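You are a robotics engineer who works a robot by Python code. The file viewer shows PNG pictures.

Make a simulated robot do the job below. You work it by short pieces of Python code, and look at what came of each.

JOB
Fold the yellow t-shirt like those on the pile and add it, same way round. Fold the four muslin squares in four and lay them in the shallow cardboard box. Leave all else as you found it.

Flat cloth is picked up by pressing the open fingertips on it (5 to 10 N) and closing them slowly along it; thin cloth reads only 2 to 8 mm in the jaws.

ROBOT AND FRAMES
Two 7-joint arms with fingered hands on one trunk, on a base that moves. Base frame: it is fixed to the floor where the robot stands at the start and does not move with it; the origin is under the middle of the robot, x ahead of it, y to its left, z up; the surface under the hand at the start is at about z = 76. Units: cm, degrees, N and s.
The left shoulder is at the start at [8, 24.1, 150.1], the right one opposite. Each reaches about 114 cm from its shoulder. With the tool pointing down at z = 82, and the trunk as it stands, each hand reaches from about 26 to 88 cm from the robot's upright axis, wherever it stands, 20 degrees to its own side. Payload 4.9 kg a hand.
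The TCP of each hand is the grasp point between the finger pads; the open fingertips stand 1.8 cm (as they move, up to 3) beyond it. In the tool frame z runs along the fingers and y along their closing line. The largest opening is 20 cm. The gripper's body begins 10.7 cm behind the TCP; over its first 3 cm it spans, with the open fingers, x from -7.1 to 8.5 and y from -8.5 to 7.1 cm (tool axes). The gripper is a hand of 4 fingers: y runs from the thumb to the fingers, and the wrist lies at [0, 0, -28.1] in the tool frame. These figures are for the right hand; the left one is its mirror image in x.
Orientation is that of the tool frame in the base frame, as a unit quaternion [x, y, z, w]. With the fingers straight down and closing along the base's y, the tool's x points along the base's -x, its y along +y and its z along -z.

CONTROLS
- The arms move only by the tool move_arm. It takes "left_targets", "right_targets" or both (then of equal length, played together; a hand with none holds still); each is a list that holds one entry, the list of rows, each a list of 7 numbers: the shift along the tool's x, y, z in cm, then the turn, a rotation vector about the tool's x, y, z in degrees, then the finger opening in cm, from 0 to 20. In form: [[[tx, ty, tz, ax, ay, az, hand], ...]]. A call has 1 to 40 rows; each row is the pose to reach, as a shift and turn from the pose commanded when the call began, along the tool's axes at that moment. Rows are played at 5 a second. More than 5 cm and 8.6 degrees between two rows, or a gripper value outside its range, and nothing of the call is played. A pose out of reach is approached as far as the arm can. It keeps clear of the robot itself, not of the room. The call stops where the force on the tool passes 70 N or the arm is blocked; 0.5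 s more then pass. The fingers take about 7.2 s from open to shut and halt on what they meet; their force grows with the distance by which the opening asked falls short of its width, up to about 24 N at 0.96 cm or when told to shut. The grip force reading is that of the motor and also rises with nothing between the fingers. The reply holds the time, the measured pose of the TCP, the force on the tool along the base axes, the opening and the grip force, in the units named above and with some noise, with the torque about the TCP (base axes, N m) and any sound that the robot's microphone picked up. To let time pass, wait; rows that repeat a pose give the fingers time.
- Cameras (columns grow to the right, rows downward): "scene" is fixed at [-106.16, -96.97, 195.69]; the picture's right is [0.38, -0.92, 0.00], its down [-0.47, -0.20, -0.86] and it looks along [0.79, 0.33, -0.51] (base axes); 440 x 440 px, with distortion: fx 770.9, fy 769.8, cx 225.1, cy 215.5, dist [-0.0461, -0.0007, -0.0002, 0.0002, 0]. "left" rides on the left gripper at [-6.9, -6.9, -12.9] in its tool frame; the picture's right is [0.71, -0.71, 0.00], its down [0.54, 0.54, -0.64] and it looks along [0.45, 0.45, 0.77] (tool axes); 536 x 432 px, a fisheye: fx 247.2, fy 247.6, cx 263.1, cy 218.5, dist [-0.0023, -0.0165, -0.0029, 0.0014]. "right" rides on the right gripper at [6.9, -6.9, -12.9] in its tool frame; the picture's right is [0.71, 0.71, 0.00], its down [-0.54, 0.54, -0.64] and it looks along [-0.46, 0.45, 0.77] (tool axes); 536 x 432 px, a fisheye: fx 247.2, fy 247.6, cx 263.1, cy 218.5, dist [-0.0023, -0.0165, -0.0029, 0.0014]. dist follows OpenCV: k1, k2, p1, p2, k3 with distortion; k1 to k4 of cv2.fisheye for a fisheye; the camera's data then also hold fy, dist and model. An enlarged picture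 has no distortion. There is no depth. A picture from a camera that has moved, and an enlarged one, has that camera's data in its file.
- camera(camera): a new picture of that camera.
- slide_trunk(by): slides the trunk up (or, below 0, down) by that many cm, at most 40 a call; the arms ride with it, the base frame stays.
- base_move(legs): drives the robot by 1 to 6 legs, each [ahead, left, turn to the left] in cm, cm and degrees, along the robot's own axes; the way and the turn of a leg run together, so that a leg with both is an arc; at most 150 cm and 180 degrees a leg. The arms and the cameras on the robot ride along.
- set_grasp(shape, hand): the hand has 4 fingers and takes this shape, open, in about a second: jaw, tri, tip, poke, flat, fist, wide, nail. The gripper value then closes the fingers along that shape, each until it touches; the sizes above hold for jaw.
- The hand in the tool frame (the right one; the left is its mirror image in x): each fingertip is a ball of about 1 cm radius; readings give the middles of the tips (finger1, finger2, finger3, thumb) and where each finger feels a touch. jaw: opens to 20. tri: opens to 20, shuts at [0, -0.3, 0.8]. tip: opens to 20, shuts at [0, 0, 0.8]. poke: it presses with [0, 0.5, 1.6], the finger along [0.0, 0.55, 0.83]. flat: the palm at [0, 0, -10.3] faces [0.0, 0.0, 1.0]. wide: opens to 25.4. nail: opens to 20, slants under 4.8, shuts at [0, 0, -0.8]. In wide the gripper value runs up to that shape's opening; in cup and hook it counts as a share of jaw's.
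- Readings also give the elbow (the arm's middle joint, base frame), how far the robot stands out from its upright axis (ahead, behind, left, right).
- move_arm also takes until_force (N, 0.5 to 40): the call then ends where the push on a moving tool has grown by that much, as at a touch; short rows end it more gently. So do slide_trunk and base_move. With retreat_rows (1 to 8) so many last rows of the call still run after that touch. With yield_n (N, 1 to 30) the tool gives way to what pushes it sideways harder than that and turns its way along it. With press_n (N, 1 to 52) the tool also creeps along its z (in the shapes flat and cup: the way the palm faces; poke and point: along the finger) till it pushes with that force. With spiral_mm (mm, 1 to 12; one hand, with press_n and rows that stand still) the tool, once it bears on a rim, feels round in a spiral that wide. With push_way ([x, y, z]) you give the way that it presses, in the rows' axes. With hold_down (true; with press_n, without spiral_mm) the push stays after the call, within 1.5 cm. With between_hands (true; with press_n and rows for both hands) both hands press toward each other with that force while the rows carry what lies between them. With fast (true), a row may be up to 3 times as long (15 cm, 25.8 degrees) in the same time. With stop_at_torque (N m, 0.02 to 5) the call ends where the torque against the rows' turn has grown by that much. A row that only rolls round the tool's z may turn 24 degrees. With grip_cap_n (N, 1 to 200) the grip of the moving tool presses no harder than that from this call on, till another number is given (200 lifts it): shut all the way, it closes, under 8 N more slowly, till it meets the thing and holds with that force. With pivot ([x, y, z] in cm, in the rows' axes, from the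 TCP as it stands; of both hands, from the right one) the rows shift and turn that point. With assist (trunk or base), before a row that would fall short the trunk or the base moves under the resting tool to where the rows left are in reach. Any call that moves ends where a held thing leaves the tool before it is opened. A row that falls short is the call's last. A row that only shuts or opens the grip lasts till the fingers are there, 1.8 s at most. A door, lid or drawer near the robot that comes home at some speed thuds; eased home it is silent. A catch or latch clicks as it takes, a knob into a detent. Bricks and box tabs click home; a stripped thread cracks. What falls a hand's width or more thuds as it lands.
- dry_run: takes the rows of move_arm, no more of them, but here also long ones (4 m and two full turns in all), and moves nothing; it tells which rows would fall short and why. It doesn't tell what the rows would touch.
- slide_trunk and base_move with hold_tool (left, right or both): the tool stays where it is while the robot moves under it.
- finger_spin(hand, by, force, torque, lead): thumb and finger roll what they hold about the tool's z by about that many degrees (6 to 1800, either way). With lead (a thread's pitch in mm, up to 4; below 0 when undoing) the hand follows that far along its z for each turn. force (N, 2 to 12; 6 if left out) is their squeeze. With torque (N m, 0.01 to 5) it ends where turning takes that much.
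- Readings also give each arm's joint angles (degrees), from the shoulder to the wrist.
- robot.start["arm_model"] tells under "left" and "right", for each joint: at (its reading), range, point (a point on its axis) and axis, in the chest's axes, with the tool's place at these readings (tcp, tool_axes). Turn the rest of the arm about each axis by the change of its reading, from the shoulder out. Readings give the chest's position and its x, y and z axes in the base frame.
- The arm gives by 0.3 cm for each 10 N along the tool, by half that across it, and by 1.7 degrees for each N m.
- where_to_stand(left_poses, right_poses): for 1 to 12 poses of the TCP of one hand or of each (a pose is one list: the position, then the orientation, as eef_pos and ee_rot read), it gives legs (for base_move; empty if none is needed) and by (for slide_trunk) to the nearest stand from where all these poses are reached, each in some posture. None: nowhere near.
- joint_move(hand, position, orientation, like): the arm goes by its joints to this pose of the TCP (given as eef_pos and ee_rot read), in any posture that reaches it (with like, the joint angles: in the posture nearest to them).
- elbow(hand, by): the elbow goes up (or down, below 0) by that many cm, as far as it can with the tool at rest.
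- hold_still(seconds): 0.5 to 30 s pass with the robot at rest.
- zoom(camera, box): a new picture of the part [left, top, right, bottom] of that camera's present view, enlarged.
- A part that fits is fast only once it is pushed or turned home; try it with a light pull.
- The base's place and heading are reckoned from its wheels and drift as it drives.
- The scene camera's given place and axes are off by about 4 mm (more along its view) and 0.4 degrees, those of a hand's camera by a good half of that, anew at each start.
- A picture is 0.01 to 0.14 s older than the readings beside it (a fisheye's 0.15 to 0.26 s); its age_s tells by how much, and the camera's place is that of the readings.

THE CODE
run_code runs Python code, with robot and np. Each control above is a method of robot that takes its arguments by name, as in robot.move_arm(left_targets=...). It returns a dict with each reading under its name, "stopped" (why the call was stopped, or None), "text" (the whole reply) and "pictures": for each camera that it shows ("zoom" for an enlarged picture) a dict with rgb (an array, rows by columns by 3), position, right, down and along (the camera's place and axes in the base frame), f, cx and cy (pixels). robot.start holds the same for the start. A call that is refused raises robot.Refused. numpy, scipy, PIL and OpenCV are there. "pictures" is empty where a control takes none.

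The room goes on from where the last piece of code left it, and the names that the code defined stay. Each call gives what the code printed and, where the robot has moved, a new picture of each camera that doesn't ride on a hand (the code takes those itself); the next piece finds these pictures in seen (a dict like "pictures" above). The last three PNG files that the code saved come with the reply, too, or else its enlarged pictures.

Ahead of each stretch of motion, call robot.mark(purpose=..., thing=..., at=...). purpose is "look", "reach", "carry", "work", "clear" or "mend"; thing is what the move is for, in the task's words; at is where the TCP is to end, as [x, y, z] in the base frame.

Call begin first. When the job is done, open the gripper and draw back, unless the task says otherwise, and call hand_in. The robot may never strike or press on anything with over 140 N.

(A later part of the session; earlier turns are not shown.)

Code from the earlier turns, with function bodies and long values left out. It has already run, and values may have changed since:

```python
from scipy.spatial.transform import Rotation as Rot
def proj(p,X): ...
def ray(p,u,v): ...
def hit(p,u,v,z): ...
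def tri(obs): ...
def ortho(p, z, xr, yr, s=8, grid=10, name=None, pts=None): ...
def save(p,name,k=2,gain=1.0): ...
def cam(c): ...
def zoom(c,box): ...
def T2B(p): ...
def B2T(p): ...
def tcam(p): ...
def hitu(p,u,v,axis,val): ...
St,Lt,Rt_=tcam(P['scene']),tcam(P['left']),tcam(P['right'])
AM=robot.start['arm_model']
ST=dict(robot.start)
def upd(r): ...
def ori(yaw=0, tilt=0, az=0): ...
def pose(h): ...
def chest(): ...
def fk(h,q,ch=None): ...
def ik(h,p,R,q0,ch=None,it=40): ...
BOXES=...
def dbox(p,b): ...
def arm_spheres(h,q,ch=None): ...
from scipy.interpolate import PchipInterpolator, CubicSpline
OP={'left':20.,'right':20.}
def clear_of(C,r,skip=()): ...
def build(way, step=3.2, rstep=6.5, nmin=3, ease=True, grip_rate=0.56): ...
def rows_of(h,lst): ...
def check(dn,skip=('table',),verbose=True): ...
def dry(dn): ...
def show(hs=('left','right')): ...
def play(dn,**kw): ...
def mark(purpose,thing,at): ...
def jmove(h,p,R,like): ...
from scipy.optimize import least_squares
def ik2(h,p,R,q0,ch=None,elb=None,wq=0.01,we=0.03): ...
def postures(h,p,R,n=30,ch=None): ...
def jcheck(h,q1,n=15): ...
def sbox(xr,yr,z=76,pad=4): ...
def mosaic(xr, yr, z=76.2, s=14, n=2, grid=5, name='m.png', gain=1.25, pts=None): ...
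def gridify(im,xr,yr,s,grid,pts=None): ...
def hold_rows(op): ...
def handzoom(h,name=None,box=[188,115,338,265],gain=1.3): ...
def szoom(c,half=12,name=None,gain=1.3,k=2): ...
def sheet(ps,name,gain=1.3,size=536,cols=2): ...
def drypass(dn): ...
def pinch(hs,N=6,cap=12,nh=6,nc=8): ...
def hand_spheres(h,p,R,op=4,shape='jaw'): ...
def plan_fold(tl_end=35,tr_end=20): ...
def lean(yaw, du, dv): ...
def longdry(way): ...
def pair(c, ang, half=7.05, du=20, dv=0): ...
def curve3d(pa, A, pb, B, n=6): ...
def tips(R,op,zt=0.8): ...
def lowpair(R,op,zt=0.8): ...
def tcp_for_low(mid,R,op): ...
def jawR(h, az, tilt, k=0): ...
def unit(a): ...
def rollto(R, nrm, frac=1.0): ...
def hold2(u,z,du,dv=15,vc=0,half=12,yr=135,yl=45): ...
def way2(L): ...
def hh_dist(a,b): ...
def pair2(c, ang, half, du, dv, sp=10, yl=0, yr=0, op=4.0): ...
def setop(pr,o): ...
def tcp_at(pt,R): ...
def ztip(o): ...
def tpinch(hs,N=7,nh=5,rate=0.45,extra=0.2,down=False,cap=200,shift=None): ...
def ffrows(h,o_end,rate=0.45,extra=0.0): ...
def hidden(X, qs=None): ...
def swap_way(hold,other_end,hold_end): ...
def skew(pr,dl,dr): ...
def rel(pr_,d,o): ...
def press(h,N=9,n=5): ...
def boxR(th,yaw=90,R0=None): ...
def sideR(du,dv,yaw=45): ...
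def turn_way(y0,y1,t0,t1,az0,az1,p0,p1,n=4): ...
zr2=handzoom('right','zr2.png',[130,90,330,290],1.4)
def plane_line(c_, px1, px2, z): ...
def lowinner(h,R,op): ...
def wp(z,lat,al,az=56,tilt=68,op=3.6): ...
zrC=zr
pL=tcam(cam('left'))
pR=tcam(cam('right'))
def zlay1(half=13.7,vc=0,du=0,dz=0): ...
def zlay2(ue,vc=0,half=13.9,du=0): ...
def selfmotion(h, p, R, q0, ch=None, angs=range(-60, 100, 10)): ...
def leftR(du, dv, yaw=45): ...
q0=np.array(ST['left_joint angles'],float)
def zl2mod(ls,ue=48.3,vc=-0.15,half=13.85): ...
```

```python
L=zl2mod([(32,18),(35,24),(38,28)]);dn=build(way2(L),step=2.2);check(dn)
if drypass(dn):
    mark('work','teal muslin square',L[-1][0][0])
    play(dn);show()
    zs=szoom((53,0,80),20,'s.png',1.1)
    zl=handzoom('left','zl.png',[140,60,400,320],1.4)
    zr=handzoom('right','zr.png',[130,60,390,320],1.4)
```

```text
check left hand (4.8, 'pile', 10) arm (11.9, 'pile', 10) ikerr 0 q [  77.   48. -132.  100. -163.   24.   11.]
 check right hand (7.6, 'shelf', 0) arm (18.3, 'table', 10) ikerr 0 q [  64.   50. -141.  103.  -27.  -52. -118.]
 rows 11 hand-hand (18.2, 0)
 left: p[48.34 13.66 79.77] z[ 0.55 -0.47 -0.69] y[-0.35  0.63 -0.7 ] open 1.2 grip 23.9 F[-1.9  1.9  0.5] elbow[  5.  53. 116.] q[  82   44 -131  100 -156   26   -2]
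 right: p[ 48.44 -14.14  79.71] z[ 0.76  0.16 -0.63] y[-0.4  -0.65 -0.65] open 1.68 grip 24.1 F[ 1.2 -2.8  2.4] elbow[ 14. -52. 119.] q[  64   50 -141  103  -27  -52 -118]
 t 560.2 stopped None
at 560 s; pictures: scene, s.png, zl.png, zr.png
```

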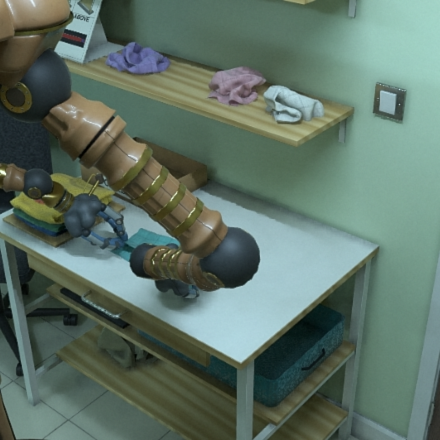

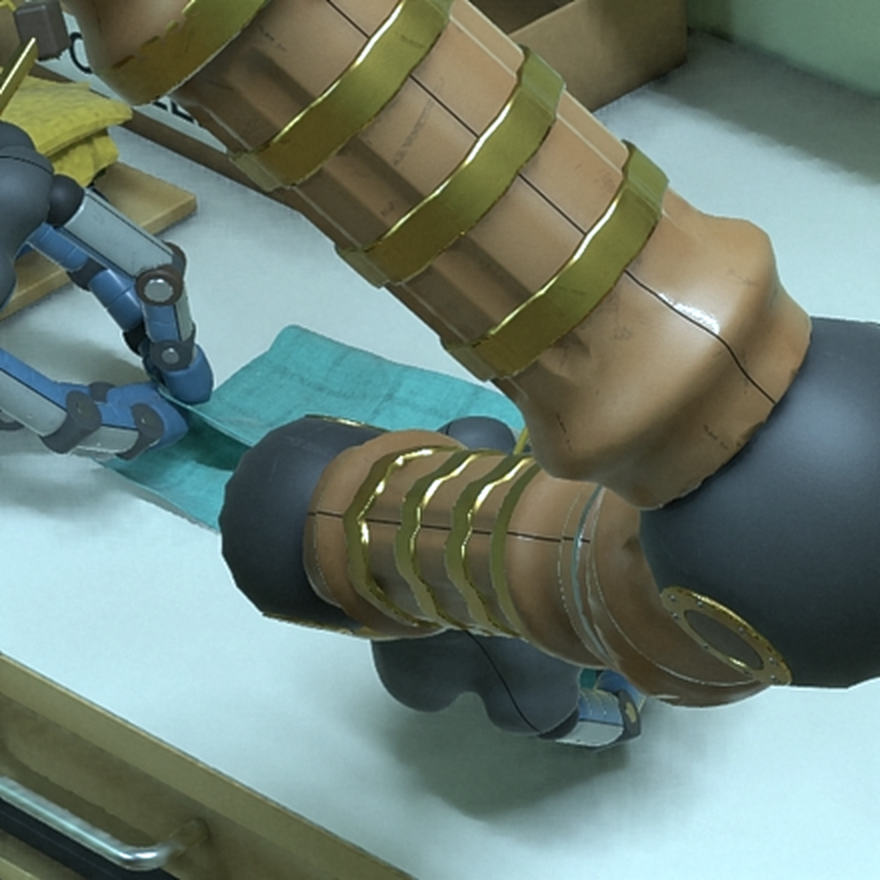

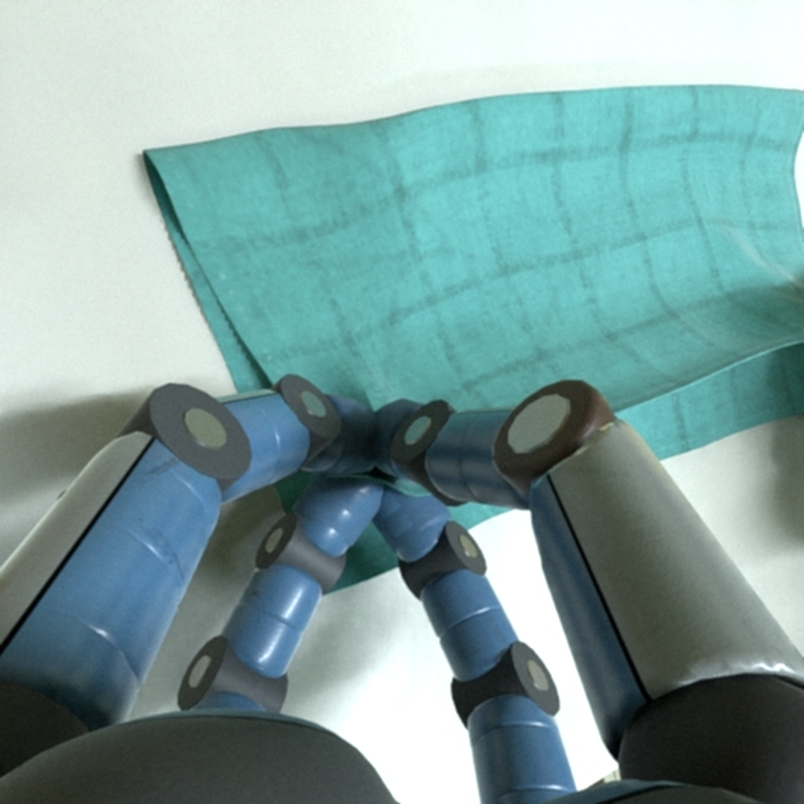

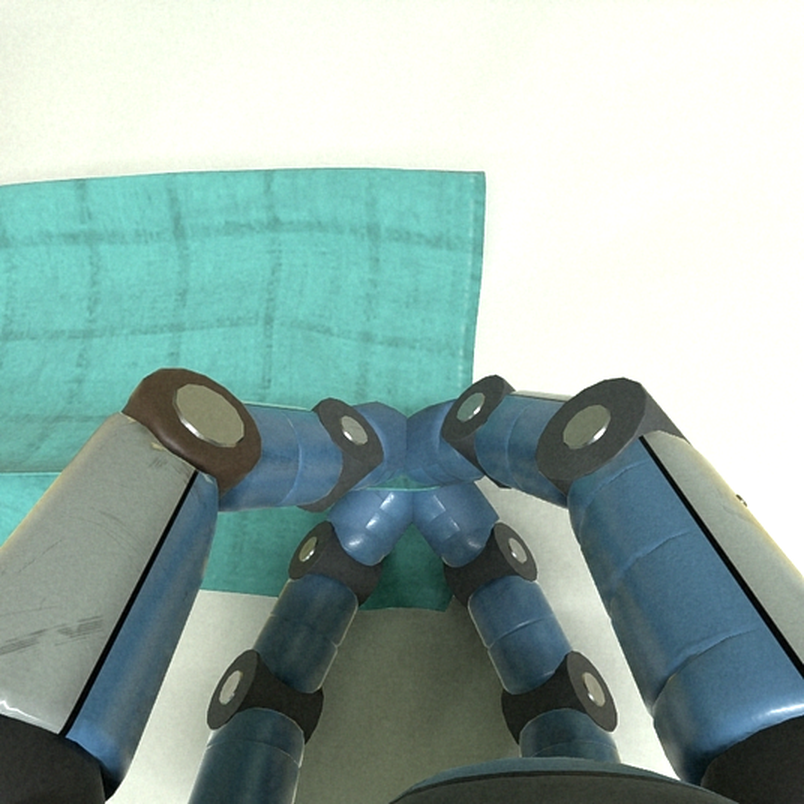

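```python
print('crease L',[hit(zl,a/1.5,b/1.5,77).round(1) for a,b in [(145,151),(300,127),(500,95),(700,86)]])
print('crease R',[hit(zr,a/1.5,b/1.5,77).round(1) for a,b in [(486,172),(300,169),(100,177),(0,186)]])
print('bottom R',[hit(zr,a/1.5,b/1.5,76.2).round(1) for a,b in [(447,610),(370,609),(205,589)]])
print('bottom L',[hit(zl,a/1.5,b/1.5,76.4).round(1) for a,b in [(335,590),(515,510),(660,458),(800,415)]])
print('side L',[hit(zl,a/1.5,b/1.5,76.2).round(1) for a,b in [(150,175),(235,390),(283,505)]])
print('top edge');curve3d(zr,np.array([(0,473),(70,471)])/1.5,zl,np.array([(612,410),(700,376),(800,341)])/1.5,2)
```

```text
crease L [array([59.6, 16.4, 77. ]), array([60. , 11.4, 77. ]), array([60.7,  3. , 77. ]), array([60.6, -8.1, 77. ])]
crease R [array([ 60.5, -15.5,  77. ]), array([61. , -8.4, 77. ]), array([61.1,  0.2, 77. ]), array([60.9,  4.9, 77. ])]
bottom R [array([ 44.8, -15. ,  76.2]), array([ 44.7, -12.4,  76.2]), array([44.9, -6.4, 76.2])]
bottom L [array([45.1, 14.8, 76.4]), array([45.5,  7. , 76.4]), array([45.4, -0.9, 76.4]), array([ 44.9, -10.6,  76.4])]
side L [array([59.4, 16.3, 76.2]), array([52.4, 15.9, 76.2]), array([48.4, 15.5, 76.2])]
top edge
[  0. 315.] 44 (array([48.26,  0.36, 78.64]), [0.0, 0.0])
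[ 47. 314.] 88 (array([48.38, -2.54, 78.9 ]), [0.0, 0.0])
at 560 s; pictures: none, as the robot has not moved
```

```python
L2=[rel(L[-1],[-2.0,0,-0.2],0)]
L2=[((L2[0][0][0]+[0,0.3,0],L2[0][0][1],0),L2[0][1])]
dn=build(way2(L2),step=1.0);check(dn)
if drypass(dn):
    mark('work','teal muslin square',L2[-1][0][0])
    play(dn);show()
    zl=handzoom('left','zl.png',[140,60,400,320],1.4)
    zr=handzoom('right','zr.png',[130,60,390,320],1.4)
```

```text
check left hand (4.6, 'pile', 3) arm (11.9, 'pile', 0) ikerr 0 q [  85.   44. -133.  102. -157.   26.   -1.]
 check right hand (28.8, 'shelf', 0) arm (18.2, 'table', 0) ikerr 0 q [  66.   50. -143.  104.  -29.  -53. -117.]
 rows 5 hand-hand (20.2, 0)
 left: p[46.29 13.98 79.58] z[ 0.54 -0.47 -0.7 ] y[-0.36  0.62 -0.7 ] open 1.2 grip 24.3 F[-1.6  2.4  0.4] elbow[  2.  52. 115.] q[  87   43 -134  102 -155   27   -6]
 right: p[ 46.25 -14.    79.64] z[ 0.77  0.15 -0.63] y[-0.4  -0.65 -0.64] open 1.68 grip 24.8 F[ 0.6 -2.6  1.6] elbow[ 13. -52. 118.] q[  66   50 -144  105  -29  -55 -118]
 t 561.8 stopped None
at 562 s; pictures: scene, zl.png, zr.png
```

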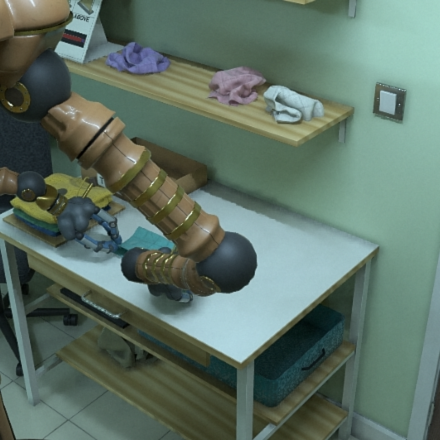

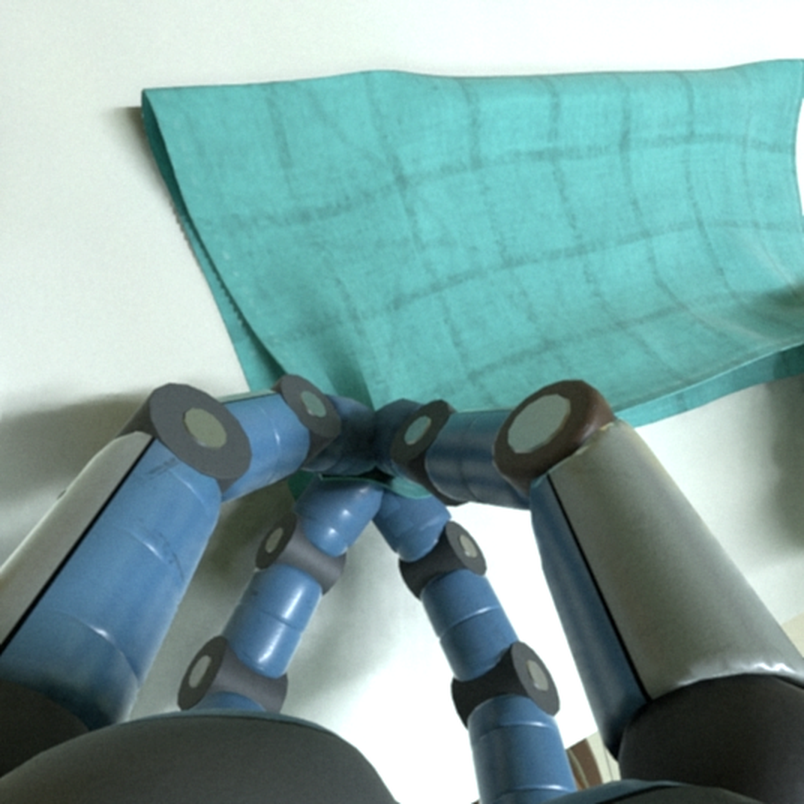

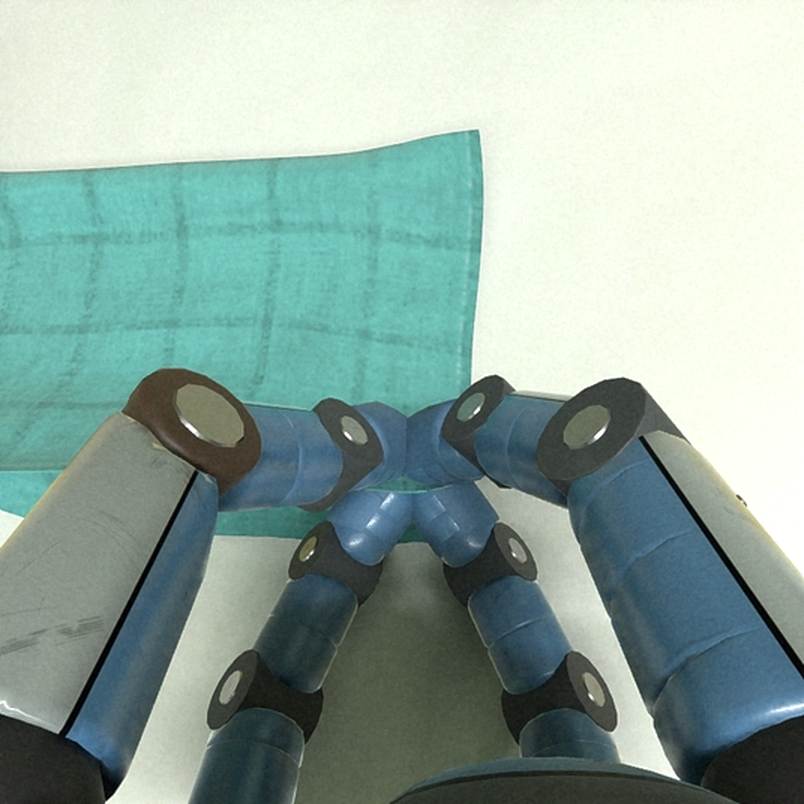

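```python
zs=szoom((58,10,78),10,'s.png',1.1)
print('crease R end',tri([(zr,478/1.5,130/1.5),(zl,803/1.5,60/1.5)]))
print('crease mid',[hit(zr,a/1.5,b/1.5,77).round(1) for a,b in [(300,155),(100,167),(0,172)]],[hit(zl,a/1.5,b/1.5,77).round(1) for a,b in [(500,77),(700,70)]])
print('bottom R',[hit(zr,a/1.5,b/1.5,76.2).round(1) for a,b in [(420,541),(300,538),(218,535)]])
print('bottom L',[hit(zl,a/1.5,b/1.5,76.4).round(1) for a,b in [(640,424),(800,376)]])
print('top edge');curve3d(zr,np.array([(0,471),(65,470)])/1.5,zl,np.array([(614,412),(700,381),(800,345)])/1.5,2)
```

```text
crease R end (array([ 59.52, -15.09,  77.28]), [0.19, 0.19])
crease mid [array([59.4, -8.3, 77. ]), array([59.4,  0.2, 77. ]), array([59.4,  4.9, 77. ])] [array([59.1,  3.3, 77. ]), array([59.2, -7.7, 77. ])]
bottom R [array([ 44.9, -13.8,  76.2]), array([44.7, -9.6, 76.2]), array([44.7, -6.5, 76.2])]
bottom L [array([45. ,  0.2, 76.4]), array([ 44.7, -10.9,  76.4])]
top edge
[  0. 314.] 63 (array([ 4.613e+01, -4.000e-02,  7.904e+01]), [0.0, 0.0])
[ 43. 313.] 101 (array([46.2 , -2.6 , 79.22]), [0.0, 0.0])
at 562 s; pictures: s.png
```

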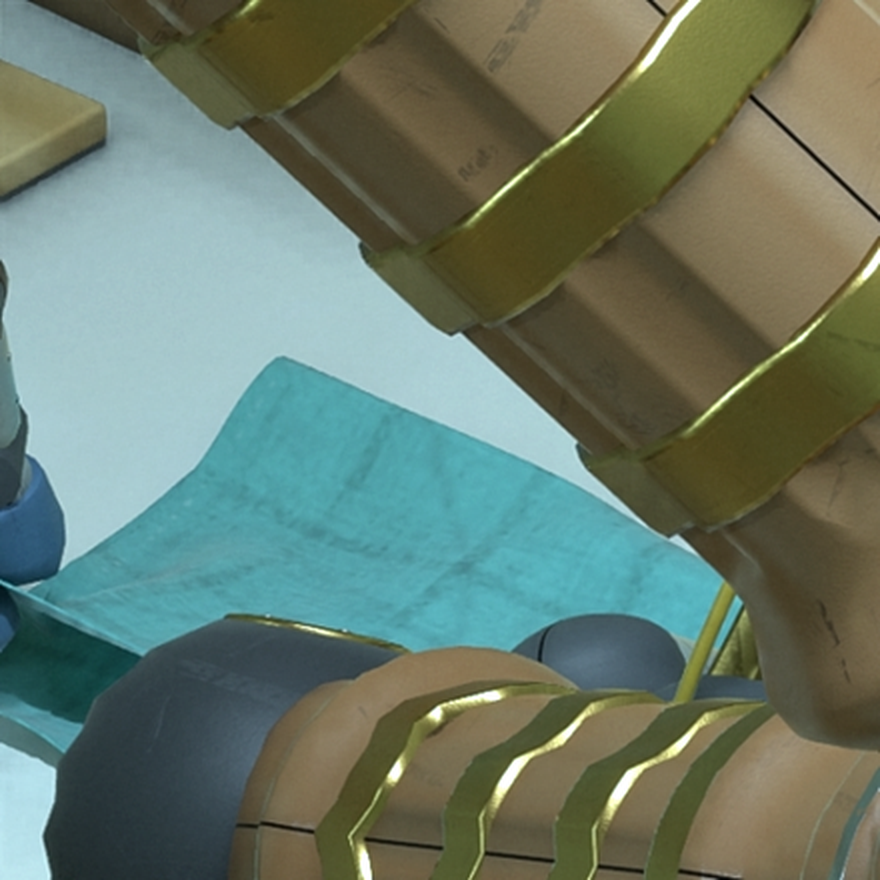

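```python
OP['left']=1.2;OP['right']=1.7
cur=((*pose('left'),0),(*pose('right'),0))
def rel2(pr,dl,dr,o): return ((pr[0][0]+np.array(dl),pr[0][1],o),(pr[1][0]+np.array(dr),pr[1][1],o))
W=[rel2(cur,[-0.3,0.2,0.4],[-0.3,0,0.4],4.2),rel2(cur,[-3.6,1.3,1.6],[-4.0,-0.3,1.4],4.5)]
W.append(((np.array([41.5,14,88]),leftR(32,30),5.0),(np.array([42,-14.5,88.5]),lean(135,34,8),5.0)))
dn=build(way2(W),step=2.2);check(dn)
if drypass(dn):
    mark('clear','teal muslin square',W[-1][0][0])
    play(dn);show()
    zl=handzoom('left','zl.png',[150,40,410,300],1.4)
    zr=handzoom('right','zr.png',[120,40,380,300],1.4)
    m_=mosaic((38,70),(-20,20),z=76.5,s=20,n=2,name='m.png')
```

```text
check left hand (4.5, 'pile', 6) arm (12.5, 'pile', 0) ikerr 0 q [  89.   50. -133.  118. -148.   38.   -2.]
 check right hand (26.0, 'shelf', 12) arm (18.7, 'table', 0) ikerr 2.2 q [  65.   60. -136.  123.    3.  -64. -133.]
 rows 13 hand-hand (19.6, 5)
DRY: right hand would fall short: row 8 (row 8: joint 3 at its end (1 is at the shoulder); short by 0.6 cm and 0.0 degrees; another posture of the arm reaches the last pose; with assist the robot looks for a place from which the rows are in reach)
left fingertips at the last pose, as now bent (base frame): [[44.9, 1.6, 87.8], [43.7, 2.1, 87.2], [42.7, 1.1, 87.3], [44.2, 0.6, 88.3]]
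right fingertips at the last pose, as now bent (base frame): [[36.9, -26.4, 88.6], [35.7, -26.2, 87.6], [36.1, -24.9, 87.8], [37.4, -25.1, 88.8]]
at 562 s; pictures: scene
```

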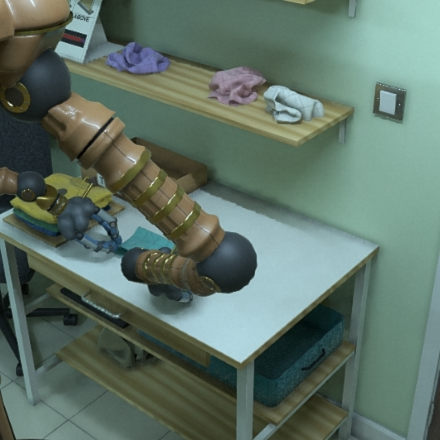

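```python
W[1]=(W[1][0],(W[1][1][0]+[0,0,0.3],lean(135,43,10),4.5))
W[2]=(W[2][0],(np.array([42.5,-14.5,88.5]),lean(135,30,8),5.0))
dn=build(way2(W),step=2.2);check(dn)
if drypass(dn):
    mark('clear','teal muslin square',W[-1][0][0])
    play(dn);show()
    zl=handzoom('left','zl.png',[150,40,410,300],1.4)
    zr=handzoom('right','zr.png',[120,40,380,300],1.4)
    m_=mosaic((38,70),(-20,20),z=76.5,s=20,n=2,name='m.png')
```

```text
check left hand (4.5, 'pile', 6) arm (12.5, 'pile', 0) ikerr 0 q [  89.   50. -133.  118. -148.   38.   -2.]
 check right hand (24.5, 'shelf', 12) arm (18.7, 'table', 0) ikerr 0 q [  59.   65. -135.  123.   10.  -62. -129.]
 rows 13 hand-hand (19.6, 5)
 left: p[41.5  14.   87.96] z[ 0.46 -0.5  -0.74] y[-0.41  0.62 -0.67] open 4.95 grip 0.0 F[-1.3  2.6 -0.6] elbow[  1.  57. 119.] q[  90   51 -134  118 -148   38   -3]
 right: p[ 42.57 -14.42  88.54] z[ 0.49  0.14 -0.86] y[-0.59 -0.68 -0.44] open 4.98 grip 0.1 F[ 0.  -1.6  2.5] elbow[ 21. -56. 128.] q[  59   65 -135  123   10  -63 -130]
 t 565.5 stopped None
at 565 s; pictures: scene, zl.png, zr.png, m.png
```

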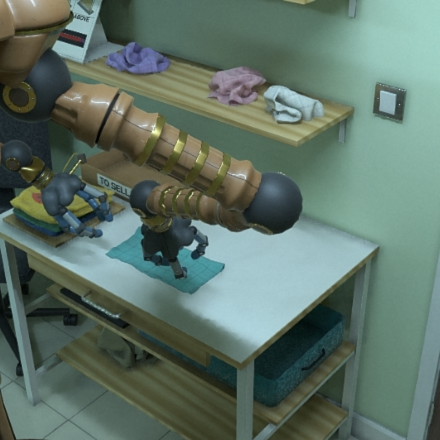

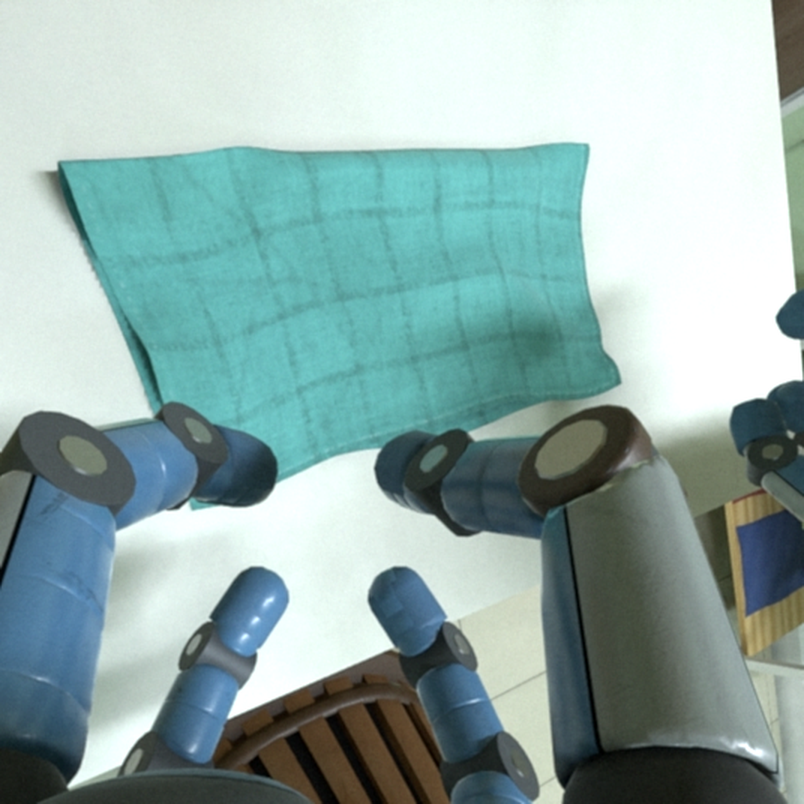

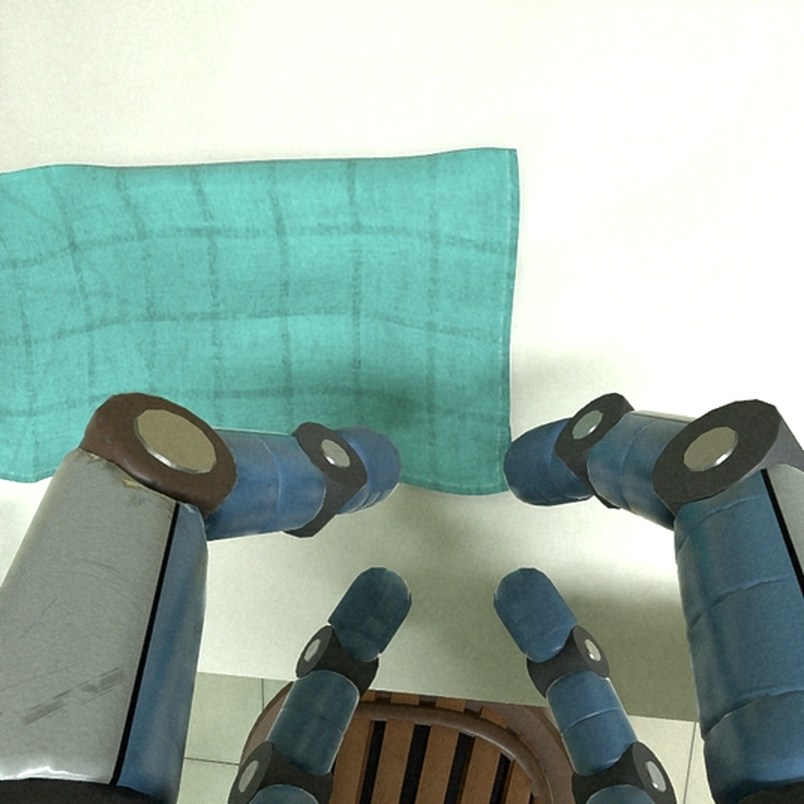

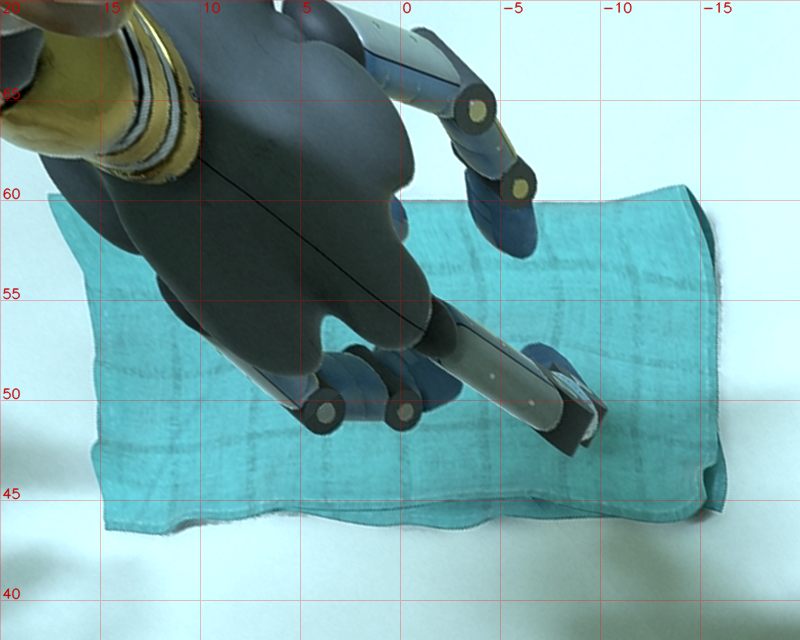

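```python
print('L',[hit(zl,a/1.5,b/1.5,76.6).round(1) for a,b in [(192,510),(160,415),(110,300),(400,150),(588,144),(583,250),(621,381),(520,405),(375,447)]])
print('R',[hit(zr,a/1.5,b/1.5,76.6).round(1) for a,b in [(516,149),(515,300),(508,490),(150,165),(250,160),(30,482)]])
print({k:v for k,v in ST.items() if 'chest' in k or 'base' in k or 'stand' in k or 'out' in k})
```

```text
L [array([44.1, 15.4, 76.6]), array([48.6, 15.5, 76.6]), array([53.8, 16. , 76.6]), array([59.5, -1.4, 76.6]), array([ 59.7, -16.3,  76.6]), array([ 53.4, -14.2,  76.6]), array([ 44.6, -15.8,  76.6]), array([44.9, -6.2, 76.6]), array([44.7,  4.8, 76.6])]
R [array([ 59.9, -15. ,  76.6]), array([ 53.5, -15.3,  76.6]), array([ 44.4, -15.5,  76.6]), array([59.9,  3.4, 76.6]), array([59.9, -1.9, 76.6]), array([43.8, 12.2, 76.6])]
{'stands out': [58.0, 30.0, 66.0, 64.0], 'chest position': [-9.33, 2.98, 149.86], 'chest axes': [[0.9604, -0.2785, -0.0031], [0.2785, 0.9604, -0.0001], [0.003, -0.0007, 1.0]], "left joints allow a turn about the tool's z of": [200.0, -190.0], "right joints allow a turn about the tool's z of": [350.0, -70.0], 'right hand out of reach, approached as far as the arm can': 'row 2 (row 2: joint 1, 3 at its end (1 is at the shoulder); short by 1.4 cm and 0.0 degrees)', 'left hand out of reach, approached as far as the arm can': 'row 1'}
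at 565 s; pictures: none, as the robot has not moved
```

```python
def margin(h,p,R,ch,seed=None):
    # best joint margin (deg) in the usual wrist branch, and the posture
    rg=np.array(AM[h]['range']);p=np.array(p,float);best=(-99,None)
    for q0 in ([seed] if seed is not None else [[50,60,-115,100,20,-50,-100],[50,60,-115,100,20,-50,20]]):
        def f(q):
            x,Rx,pts,_=fk(h,q,ch);m=np.minimum(q-rg[:,0],rg[:,1]-q)
            return np.r_[3*(p-x),90*(R*Rx.inv()).as_rotvec(),0.02*np.maximum(0,30-m)]
        lo=rg[:,0]-40;hi=rg[:,1]+40;hi=hi.copy();hi[5]=20
        s=least_squares(f,np.array(q0,float),bounds=(lo,hi),max_nfev=60);q=s.x;e=np.linalg.norm(s.fun[:6])/3
        m=np.minimum(q-rg[:,0],rg[:,1]-q).min() if e<0.3 else -50-e
        if m>best[0]:best=(m,q)
    return best
def boxRs(th,dv): return Rot.from_euler('y',-th,degrees=True)*Rot.from_euler('x',-dv,degrees=True)*ori(135,0,0),Rot.from_euler('y',-th,degrees=True)*Rot.from_euler('x',dv,degrees=True)*ori(45,0,0)
def boxP(u,z,th,dv=12,vc=36.3,half=5.9,o=0):
    Rl,Rr=boxRs(th,dv);return ((np.array([u,vc+half,z]),Rl,o),(np.array([u,vc-half,z]),Rr,o))
def keyposes(vc):
    K={}
    K['Rhigh']=('right',(54,vc-5,125),ori(55,30,25));K['Lhigh']=('left',(53,vc+5,126),ori(44,24,-55));K['Lhigh2']=('left',(52,vc+6,126),ori(138,22,25))
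    K['Lpre']=('left',(45,vc+10,102),jawR('left',-44,70));K['Rpre']=('right',(45.5,vc-3,105),jawR('right',40,64))
    for n,pr in [('spread',hold2(45,109,5,6,vc,13.5,130,50)),('z1',hold2(64.5,90.5,38,10,vc,13.7)),('z2',hold2(46.3,79.6,48,10,vc,14)),('z3',hold2(42.3,81.3,42,10,vc,14)),('touch',boxP(88,91.5,57)),('end',boxP(77,84,38)),('rim',boxP(69,100,48))]:
        K['L'+n]=('left',*pr[0][:2]);K['R'+n]=('right',*pr[1][:2])
    K['Lpinch']=('left',(48.4,vc,79.7),lean(225,30,0));K['Rpinch']=('right',(60.6,vc,79.2),lean(135,18,0))
    return K
c0,C0=chest();print(c0)
for d,vc in [((0,0,0),0),((0,14,-7),4),((5,14,0),4),((0,20,-7),4),((3,18,-4),4),((0,14,-14),4)]:
    ch=(c0+np.array(d),C0)
    print(d,vc,{n:int(margin(h,p,R,ch)[0]) for n,(h,p,R) in keyposes(vc).items()})
```

```text
[ -9.79137017   0.24159938 149.86      ]
(0, 0, 0) 0 {'Rhigh': 19, 'Lhigh': 23, 'Lhigh2': 23, 'Lpre': 9, 'Rpre': 15, 'Lspread': 22, 'Rspread': 22, 'Lz1': 29, 'Rz1': 29, 'Lz2': 6, 'Rz2': 5, 'Lz3': 4, 'Rz3': 3, 'Ltouch': 39, 'Rtouch': -56, 'Lend': 35, 'Rend': -53, 'Lrim': 32, 'Rrim': 53, 'Lpinch': 39, 'Rpinch': 29}
(0, 14, -7) 4 {'Rhigh': 17, 'Lhigh': 29, 'Lhigh2': 18, 'Lpre': 14, 'Rpre': 9, 'Lspread': 24, 'Rspread': 18, 'Lz1': 30, 'Rz1': 27, 'Lz2': 14, 'Rz2': 5, 'Lz3': 13, 'Rz3': 4, 'Ltouch': 47, 'Rtouch': 37, 'Lend': 42, 'Rend': 52, 'Lrim': 38, 'Rrim': 45, 'Lpinch': 31, 'Rpinch': 26}
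(5, 14, 0) 4 {'Rhigh': 8, 'Lhigh': 23, 'Lhigh2': 21, 'Lpre': 5, 'Rpre': 5, 'Lspread': 19, 'Rspread': 14, 'Lz1': 30, 'Rz1': 23, 'Lz2': 5, 'Rz2': -3, 'Lz3': 4, 'Rz3': -5, 'Ltouch': 46, 'Rtouch': 40, 'Lend': 43, 'Rend': 53, 'Lrim': 30, 'Rrim': 45, 'Lpinch': 44, 'Rpinch': 26}
(0, 20, -7) 4 {'Rhigh': 17, 'Lhigh': 29, 'Lhigh2': 18, 'Lpre': 17, 'Rpre': 11, 'Lspread': 28, 'Rspread': 9, 'Lz1': 29, 'Rz1': 24, 'Lz2': 20, 'Rz2': 5, 'Lz3': 18, 'Rz3': 4, 'Ltouch': 50, 'Rtouch': 48, 'Lend': 44, 'Rend': 60, 'Lrim': 37, 'Rrim': 46, 'Lpinch': 30, 'Rpinch': 23}
(3, 18, -4) 4 {'Rhigh': 11, 'Lhigh': 30, 'Lhigh2': 19, 'Lpre': 12, 'Rpre': 10, 'Lspread': 23, 'Rspread': 15, 'Lz1': 29, 'Rz1': 23, 'Lz2': 12, 'Rz2': 0, 'Lz3': 11, 'Rz3': -1, 'Ltouch': 46, 'Rtouch': 49, 'Lend': 42, 'Rend': 60, 'Lrim': 35, 'Rrim': 44, 'Lpinch': 31, 'Rpinch': 24}
(0, 14, -14) 4 {'Rhigh': 19, 'Lhigh': 29, 'Lhigh2': 14, 'Lpre': 7, 'Rpre': 2, 'Lspread': 24, 'Rspread': 16, 'Lz1': 31, 'Rz1': 29, 'Lz2': 17, 'Rz2': 8, 'Lz3': 17, 'Rz3': 8, 'Ltouch': 48, 'Rtouch': 50, 'Lend': 46, 'Rend': 59, 'Lrim': 34, 'Rrim': 41, 'Lpinch': 29, 'Rpinch': 28}
at 565 s; pictures: none, as the robot has not moved
```

```python
z_=tcam(zoom('scene',[0,90,130,220]));save(z_,'c1.png',1.5,2.0);zc=z_
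save(pR,'c2.png',1.6,1.6);save(pL,'c3.png',1.6,1.6)
```

```text
at 565 s; pictures: c1.png, c2.png, c3.png
```

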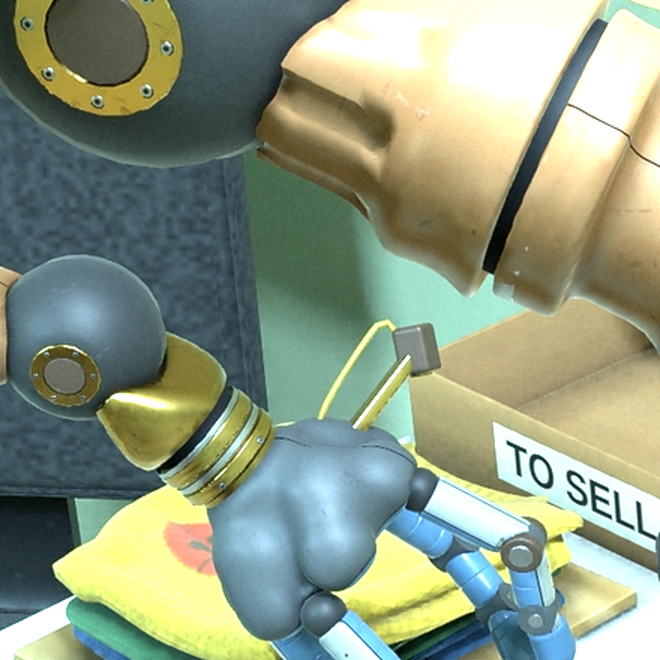

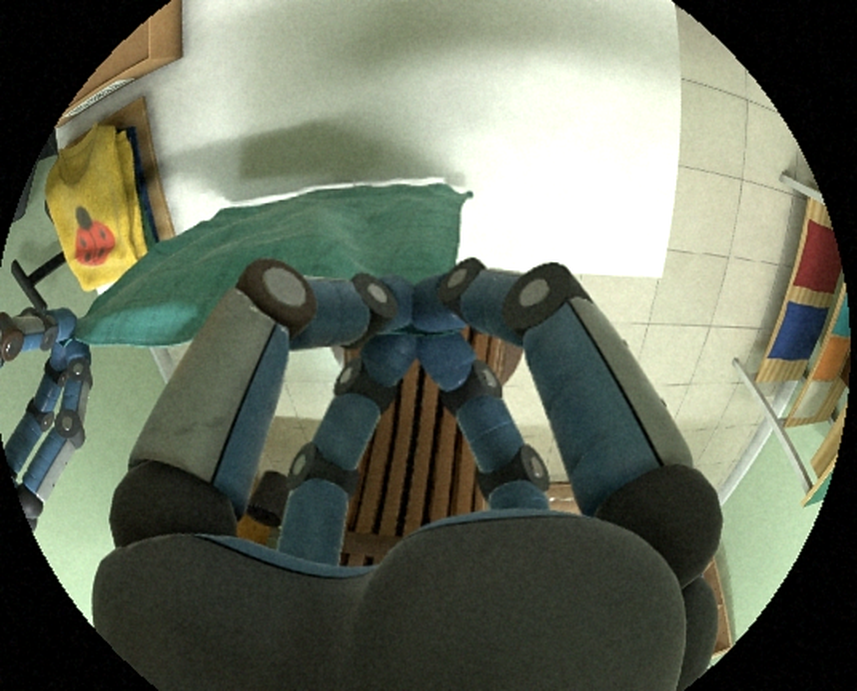

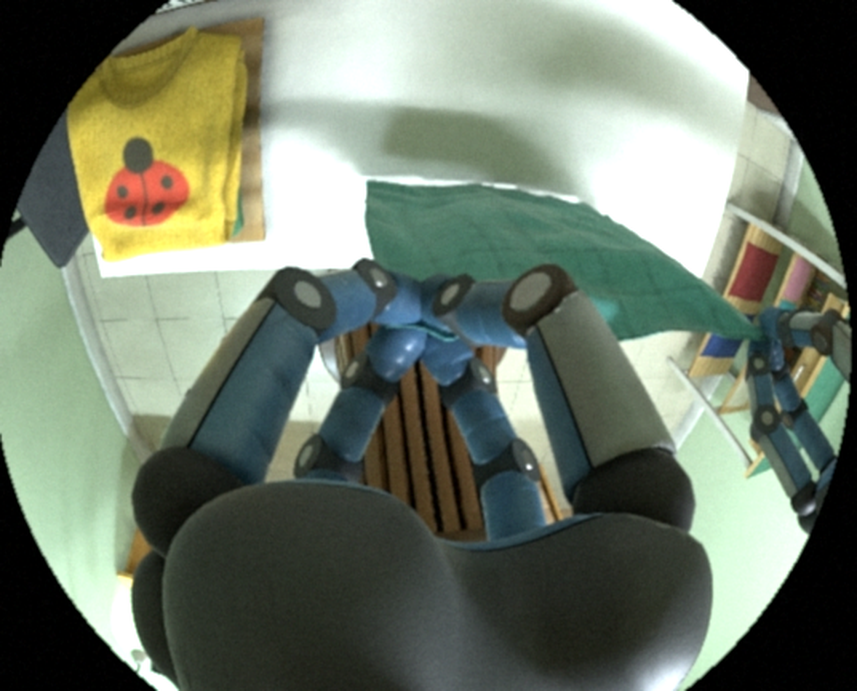

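```python
curve3d(zrC,np.array([(120,140),(365,115)])/1.5,zc,np.array([(232,-100),(245,150),(268,420),(275,500)])/1.5,2)
o,d=ray(zr2,352/1.5,580/1.5)
for v in (60,70,80,90,100,110):
    X=o+d*(v-o[1])/d[1];print(X.round(0),(proj(pR,[X])*1.6).round(0),(proj(pL,[X])*1.6).round(0),proj(St,[X]).round(0))
print(tri([(zr2,352/1.5,580/1.5),(pR,20/1.6,218/1.6)]))
```

```text
[80. 93.] 14 (array([86.71, 87.41, 97.19]), [0.01, 0.01])
[243.  77.] 83 (array([87.29, 90.24, 74.88]), [0.05, 0.05])
[ 54.  60. 103.] [[-38. 278.]] [[-1600. -1600.]] [[ 19. 113.]]
[ 56.  70. 102.] [[-46. 276.]] [[-1600. -1600.]] [[  3. 107.]]
[ 57.  80. 101.] [[-51. 275.]] [[-1600. -1600.]] [[-12. 101.]]
[ 58.  90. 100.] [[-56. 273.]] [[-1600. -1600.]] [[-27.  95.]]
[ 60. 100.  99.] [[-59. 272.]] [[-1600. -1600.]] [[-40.  89.]]
[ 61. 110.  98.] [[-62. 272.]] [[-1600. -1600.]] [[-53.  84.]]
(array([ 51.85,  21.36, 106.02]), [3.44, 3.44])
at 565 s; pictures: none, as the robot has not moved
```

```python
BOXES['chair']=([52,62,40],[95,130,104])
vc=-0.1;opn=6.5
for thl,thr in [(30,18),(32,20),(28,16),(34,22)]:
    RLp=lean(225,thl,0);RRp=lean(135,thr,0)
    pl=tcp_for_low((46.1,vc,77.5),RLp,opn);pr_=tcp_for_low((58.1,vc,77.5),RRp,opn)
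    pl0=tcp_for_low((46.1,vc,77.5),RLp,1.0);pr0=tcp_for_low((58.1,vc,77.5),RRp,1.0)
    print(thl,thr,pl.round(1),pr_.round(1),hh_dist((pl,RLp,opn),(pr_,RRp,opn)),'closed',pl0.round(1),pr0.round(1),hh_dist((pl0,RLp,1),(pr0,RRp,1)))
RLp=lean(225,30,0);RRp=lean(135,18,0)
q0=np.array(ST['left_joint angles'],float)
pre=np.array([46.5,2.0,86.5])
q1,e=ik2('left',pre,RLp,[62,55,-130,108,15,-60,30],wq=0.002);print(q1.round(0),e)
for t in np.linspace(0,1,11):
    q=q0+(q1-q0)*t;x,Rx,pts,_=fk('left',q);print(round(t,1),x.round(1),Rx.apply([0,0,1]).round(2),pts[3].round(0),q.round(0))
```

```text
30 18 [48.3 -0.1 79.7] [60.7 -0.1 79.2] 1.7 closed [46.6 -0.1 78.7] [58.9 -0.1 78.6] 2.3
32 20 [48.2 -0.1 79.8] [60.7 -0.1 79.3] 1.5 closed [46.6 -0.1 78.7] [58.8 -0.1 78.6] 2.2
28 16 [48.4 -0.1 79.6] [60.8 -0.1 79.1] 1.7 closed [46.7 -0.1 78.7] [58.9 -0.1 78.6] 2.3
34 22 [48.1 -0.1 79.8] [60.6 -0.1 79.4] 1.3 closed [46.5 -0.1 78.8] [58.8 -0.1 78.6] 2.0
[  42.   44. -116.  109.    9.  -82.   38.] 0.0005011179017127169
0.0 [41.2 14.3 88.1] [ 0.46 -0.5  -0.73] [  1.  57. 119.] [  90.   51. -134.  118. -148.   38.   -3.]
0.1 [41.5  6.2 93.1] [ 0.42 -0.71 -0.56] [  3.  57. 119.] [  85.   50. -132.  117. -133.   26.    1.]
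0.2 [42.9  0.6 99.2] [ 0.43 -0.83 -0.35] [  6.  56. 119.] [  80.   49. -130.  116. -117.   14.    5.]
0.3 [ 45.6  -2.5 104.7] [ 0.49 -0.86 -0.16] [  9.  55. 118.] [  75.   49. -129.  115. -101.    2.    9.]
0.4 [ 49.3  -3.6 108.5] [ 0.6  -0.8  -0.03] [ 11.  53. 118.] [  71.   48. -127.  114.  -85.  -10.   14.]
0.5 [ 53.4  -3.2 109.7] [ 0.72 -0.69  0.  ] [ 14.  52. 118.] [  66.   48. -125.  113.  -70.  -22.   18.]
0.6 [ 56.8  -2.  107.9] [ 0.83 -0.55 -0.07] [ 16.  50. 118.] [  61.   47. -123.  112.  -54.  -34.   22.]
0.7 [ 58.3  -0.8 103.5] [ 0.88 -0.41 -0.24] [ 18.  48. 117.] [  56.   46. -121.  111.  -38.  -46.   26.]
0.8 [57.3  0.3 97.6] [ 0.85 -0.27 -0.46] [ 20.  46. 117.] [  51.   46. -120.  110.  -22.  -58.   30.]
0.9 [53.2  1.1 91.4] [ 0.72 -0.13 -0.68] [ 21.  44. 117.] [  46.   45. -118.  109.   -6.  -70.   34.]
1.0 [46.5  2.  86.5] [ 0.5  -0.   -0.87] [ 23.  42. 117.] [  42.   44. -116.  109.    9.  -82.   38.]
at 565 s; pictures: none, as the robot has not moved
```

```python
def wristpath(h,vias,n):
    # vias: (tcp, elbow z, q5,q6,q7, opening); returns rows and postures
    V=np.array([np.r_[v[0],v[1:]] for v in vias],float);t=np.linspace(0,1,len(V));S=PchipInterpolator(t,V)(np.linspace(0,1,n+1)[1:]);q=np.array(ST[h+'_joint angles'],float);out=[];Q=[]
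    for s in S:
        def f(a):
            x,Rx,pts,_=fk(h,np.r_[a,s[4:7]]);return np.r_[x-s[:3],0.3*(pts[3][2]-s[3])]
        a=least_squares(f,q[:4]).x;q=np.r_[a,s[4:7]];x,Rx,_,_=fk(h,q);out.append((s[:3].copy(),Rx,float(s[7])));Q.append(q)
    return out,np.array(Q)
p0,R0=pose('left');qe,e=ik2('left',pre,RLp,[45,60,-130,108,12,-72,55],wq=0.002);print(qe.round(0),fk('left',qe)[2][3].round(0))
vias=[(p0,119,*q0[4:],5.0),((42.5,11,91),122,-135,16,5,5.4),((44,8,92.5),125,-110,-8,12,5.8),((45.3,5,92),127,-55,-28,12,6.2),((46.2,3,89.5),127,-12,-52,25,6.5),(pre,fk('left',qe)[2][3][2],*qe[4:],6.5)]
rowsL,Q=wristpath('left',vias,26)
a=[(p0,R0,5)]+rowsL
q=q0.copy()
for i in range(26):
    q,e=ik('left',a[i+1][0],a[i+1][1],q)
    print(i,a[i+1][0].round(1),a[i+1][1].apply([0,0,1]).round(2),round(np.degrees((a[i+1][1]*a[i][1].inv()).magnitude()),1),Q[i].round(0),'dls',q.round(0),round(e,1))
```

```text
[  33.   57. -122.  109.   17.  -78.   53.] [ 30.  41. 124.]
0 [41.7 13.4 88.7] [ 0.47 -0.54 -0.7 ] 3.6 [  89.   51. -134.  117. -147.   34.   -1.] dls [  90.   51. -134.  117. -146.   34.   -3.] 0.0
1 [41.8 12.8 89.3] [ 0.47 -0.58 -0.67] 4.0 [  88.   52. -134.  117. -145.   30.    0.] dls [  90.   51. -134.  117. -143.   31.   -3.] 0.0
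2 [42.  12.3 89.9] [ 0.47 -0.61 -0.63] 4.2 [  87.   53. -134.  116. -142.   25.    2.] dls [  89.   52. -134.  116. -139.   27.   -3.] 0.0
3 [42.2 11.7 90.5] [ 0.47 -0.65 -0.59] 4.3 [  86.   54. -135.  115. -139.   21.    3.] dls [  88.   52. -134.  115. -135.   23.   -3.] 0.0
4 [42.5 11.1 90.9] [ 0.47 -0.68 -0.56] 4.4 [  84.   55. -135.  114. -136.   17.    5.] dls [  87.   53. -134.  114. -131.   19.   -3.] 0.0
5 [42.7 10.5 91.3] [ 0.47 -0.71 -0.52] 4.7 [  83.   56. -135.  113. -132.   12.    6.] dls [  85.   54. -135.  113. -126.   15.   -2.] 0.0
6 [43.  10.  91.7] [ 0.47 -0.74 -0.48] 5.2 [  81.   57. -136.  112. -128.    8.    8.] dls [  83.   56. -135.  112. -120.   10.   -2.] 0.0
7 [43.3  9.4 92.1] [ 0.48 -0.76 -0.44] 5.6 [  79.   58. -137.  110. -124.    3.   10.] dls [  80.   58. -136.  110. -115.    4.   -0.] 0.0
8 [43.6  8.8 92.3] [ 0.48 -0.78 -0.4 ] 5.8 [  76.   59. -138.  109. -118.   -2.   11.] dls [  76.   60. -138.  109. -110.   -2.    3.] 0.0
9 [43.9  8.2 92.5] [ 0.49 -0.79 -0.37] 5.7 [  74.   60. -139.  108. -113.   -6.   12.] dls [  72.   61. -139.  108. -107.   -8.    7.] 0.0
10 [44.2  7.6 92.5] [ 0.5  -0.79 -0.35] 6.1 [  71.   61. -140.  107. -105.  -10.   12.] dls [  71.   61. -140.  107. -105.  -11.   12.] 0.0
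11 [44.4  7.  92.4] [ 0.52 -0.78 -0.34] 8.4 [  68.   62. -141.  107.  -96.  -14.   12.] dls [  72.   59. -139.  107. -101.  -10.   15.] 0.0
12 [44.7  6.4 92.4] [ 0.54 -0.76 -0.35] 10.0 [  66.   63. -142.  108.  -84.  -18.   12.] dls [  79.   53. -137.  108.  -93.   -2.   10.] 0.0
13 [44.9  5.8 92.2] [ 0.57 -0.74 -0.37] 10.7 [  63.   63. -142.  109.  -72.  -22.   12.] dls [  95.   41. -135.  109. -111.   14.   26.] 0.0
14 [45.2  5.3 92.1] [ 0.59 -0.7  -0.39] 10.2 [  61.   64. -143.  110.  -61.  -26.   12.] dls [ 106.   34. -138.  110. -121.   23.   38.] 0.0
15 [45.4  4.8 91.9] [ 0.62 -0.66 -0.43] 9.0 [  59.   64. -142.  112.  -51.  -30.   12.] dls [ 106.   33. -139.  112. -135.   24.   59.] 0.0
16 [45.6  4.4 91.6] [ 0.64 -0.61 -0.47] 9.3 [  57.   64. -142.  113.  -42.  -34.   13.] dls [ 106.   32. -140.  113. -148.   26.   79.] 0.0
17 [45.8  3.9 91.1] [ 0.65 -0.56 -0.52] 9.7 [  55.   64. -141.  114.  -33.  -39.   16.] dls [ 106.   30. -141.  114. -158.   31.   96.] 0.0
18 [46.   3.6 90.5] [ 0.65 -0.51 -0.57] 9.6 [  52.   64. -140.  115.  -25.  -43.   19.] dls [ 106.   28. -142.  115. -163.   37.  109.] 1.3
19 [46.1  3.2 89.9] [ 0.64 -0.45 -0.62] 9.1 [  49.   63. -138.  116.  -18.  -48.   22.] dls [ 106.   26. -142.  116. -163.   44.  119.] 5.0
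20 [46.2  2.9 89.4] [ 0.63 -0.38 -0.68] 8.3 [  46.   63. -136.  116.  -11.  -53.   26.] dls [ 106.   23. -143.  116. -163.   51.  128.] 7.8
21 [46.3  2.7 88.9] [ 0.62 -0.32 -0.72] 8.6 [  43.   63. -134.  115.   -4.  -58.   30.] dls [ 106.   20. -142.  117. -163.   57.  137.] 10.2
22 [46.4  2.5 88.3] [ 0.6  -0.24 -0.77] 9.4 [  41.   62. -131.  115.    2.  -63.   35.] dls [  98.   19. -137.  116. -163.   64.  149.] 12.7
23 [46.4  2.3 87.7] [ 0.57 -0.17 -0.8 ] 10.0 [  38.   61. -128.  113.    7.  -68.   40.] dls [  73.   26. -123.  115. -163.   71.  171.] 13.2
24 [46.5  2.1 87.1] [ 0.54 -0.09 -0.84] 10.5 [  36.   59. -125.  111.   12.  -73.   46.] dls [  73.   22. -121.  114. -163.   77.  171.] 15.0
25 [46.5  2.  86.5] [ 0.5  -0.   -0.87] 10.7 [  33.   57. -122.  109.   17.  -78.   53.] dls [  75.   16. -120.  113. -163.   82.  171.] 18.7
at 565 s; pictures: none, as the robot has not moved
```

```python
def variant(r1,r2,ez=(122,125,127,127),n=36):
    vias=[(p0,119,*q0[4:],5.0),((42.5,11.5,91),ez[0],-135,10,3,5.4),((44,9,93),ez[1],-110,r1,10,5.8),((45.3,6,93),ez[2],-62,r2,14,6.2),((46.2,3.5,90),ez[3],-18,-58,28,6.5),(pre,fk('left',qe)[2][3][2],*qe[4:],6.5)]
    rows,Q=wristpath('left',vias,200)
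    # resample evenly in turn and shift
    a=[(p0,R0,5)]+rows;c=np.r_[0,np.cumsum([max(np.degrees((a[i+1][1]*a[i][1].inv()).magnitude())/7.6,np.linalg.norm(a[i+1][0]-a[i][0])/3) for i in range(200)])]
    m=int(np.ceil(c[-1]))+1;idx=[int(np.argmin(abs(c-x))) for x in np.linspace(0,c[-1],m+1)[1:]]
    return [a[i] for i in idx]
for r1,r2 in [(-8,-28),(-16,-36),(-24,-44),(-32,-50)]:
    rows=variant(r1,r2);test=rows+[(pre,lean(225,50,0),6.5)]
    q=q0.copy()
    for p_,R_,o_ in rows:q,e=ik('left',p_,R_,q)
    print(r1,r2,len(rows),'flattest',round(max(r[1].apply([0,0,1])[2] for r in rows),2),'dls',q.round(0),round(e,1),'|',dry({'left':test})[:200].split('\n')[0])
```

```text
-8 -28 27 flattest -0.33 dls [  75.   16. -120.  113. -163.   82.  171.] 18.7 | left hand would fall short: row 18, 19, 20, 21, 22, 23, 24, 25, 26, 27, 28 (row 18: joint 1, 5 at its end (1 is at the shoulder); short by 0.8 cm and 8.0 degrees; the last pose is in reach with the tr
-16 -36 28 flattest -0.27 dls [  75.   16. -120.  113. -163.   82.  171.] 18.7 | left hand would fall short: row 17, 18, 19, 20, 21, 22, 23, 24, 25, 26, 27, 28, 29 (row 17: joint 1, 5 at its end (1 is at the shoulder); short by 0.4 cm and 4.0 degrees; the last pose is in reach wit
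-24 -44 28 flattest -0.21 dls [  67.   16. -113.  109.   -8.  -82.    5.] 0.0 | left hand would fall short: row 15, 16, 17, 18, 19, 20, 21, 22, 23, 24, 25, 26, 27, 28, 29 (row 15: joint 1, 5 at its end (1 is at the shoulder); short by 0.2 cm and 3.0 degrees; the last pose is in r
-32 -50 28 flattest -0.15 dls [  72.   13. -116.  109.  -10.  -82.    1.] 0.0 | left hand would fall short: row 28, 29 (row 28: joint 3, 7 at its end (1 is at the shoulder); short by 0.2 cm and 101.0 degrees; the last pose is in reach with the trunk moved by -5.0 cm; with assist
at 565 s; pictures: scene
```

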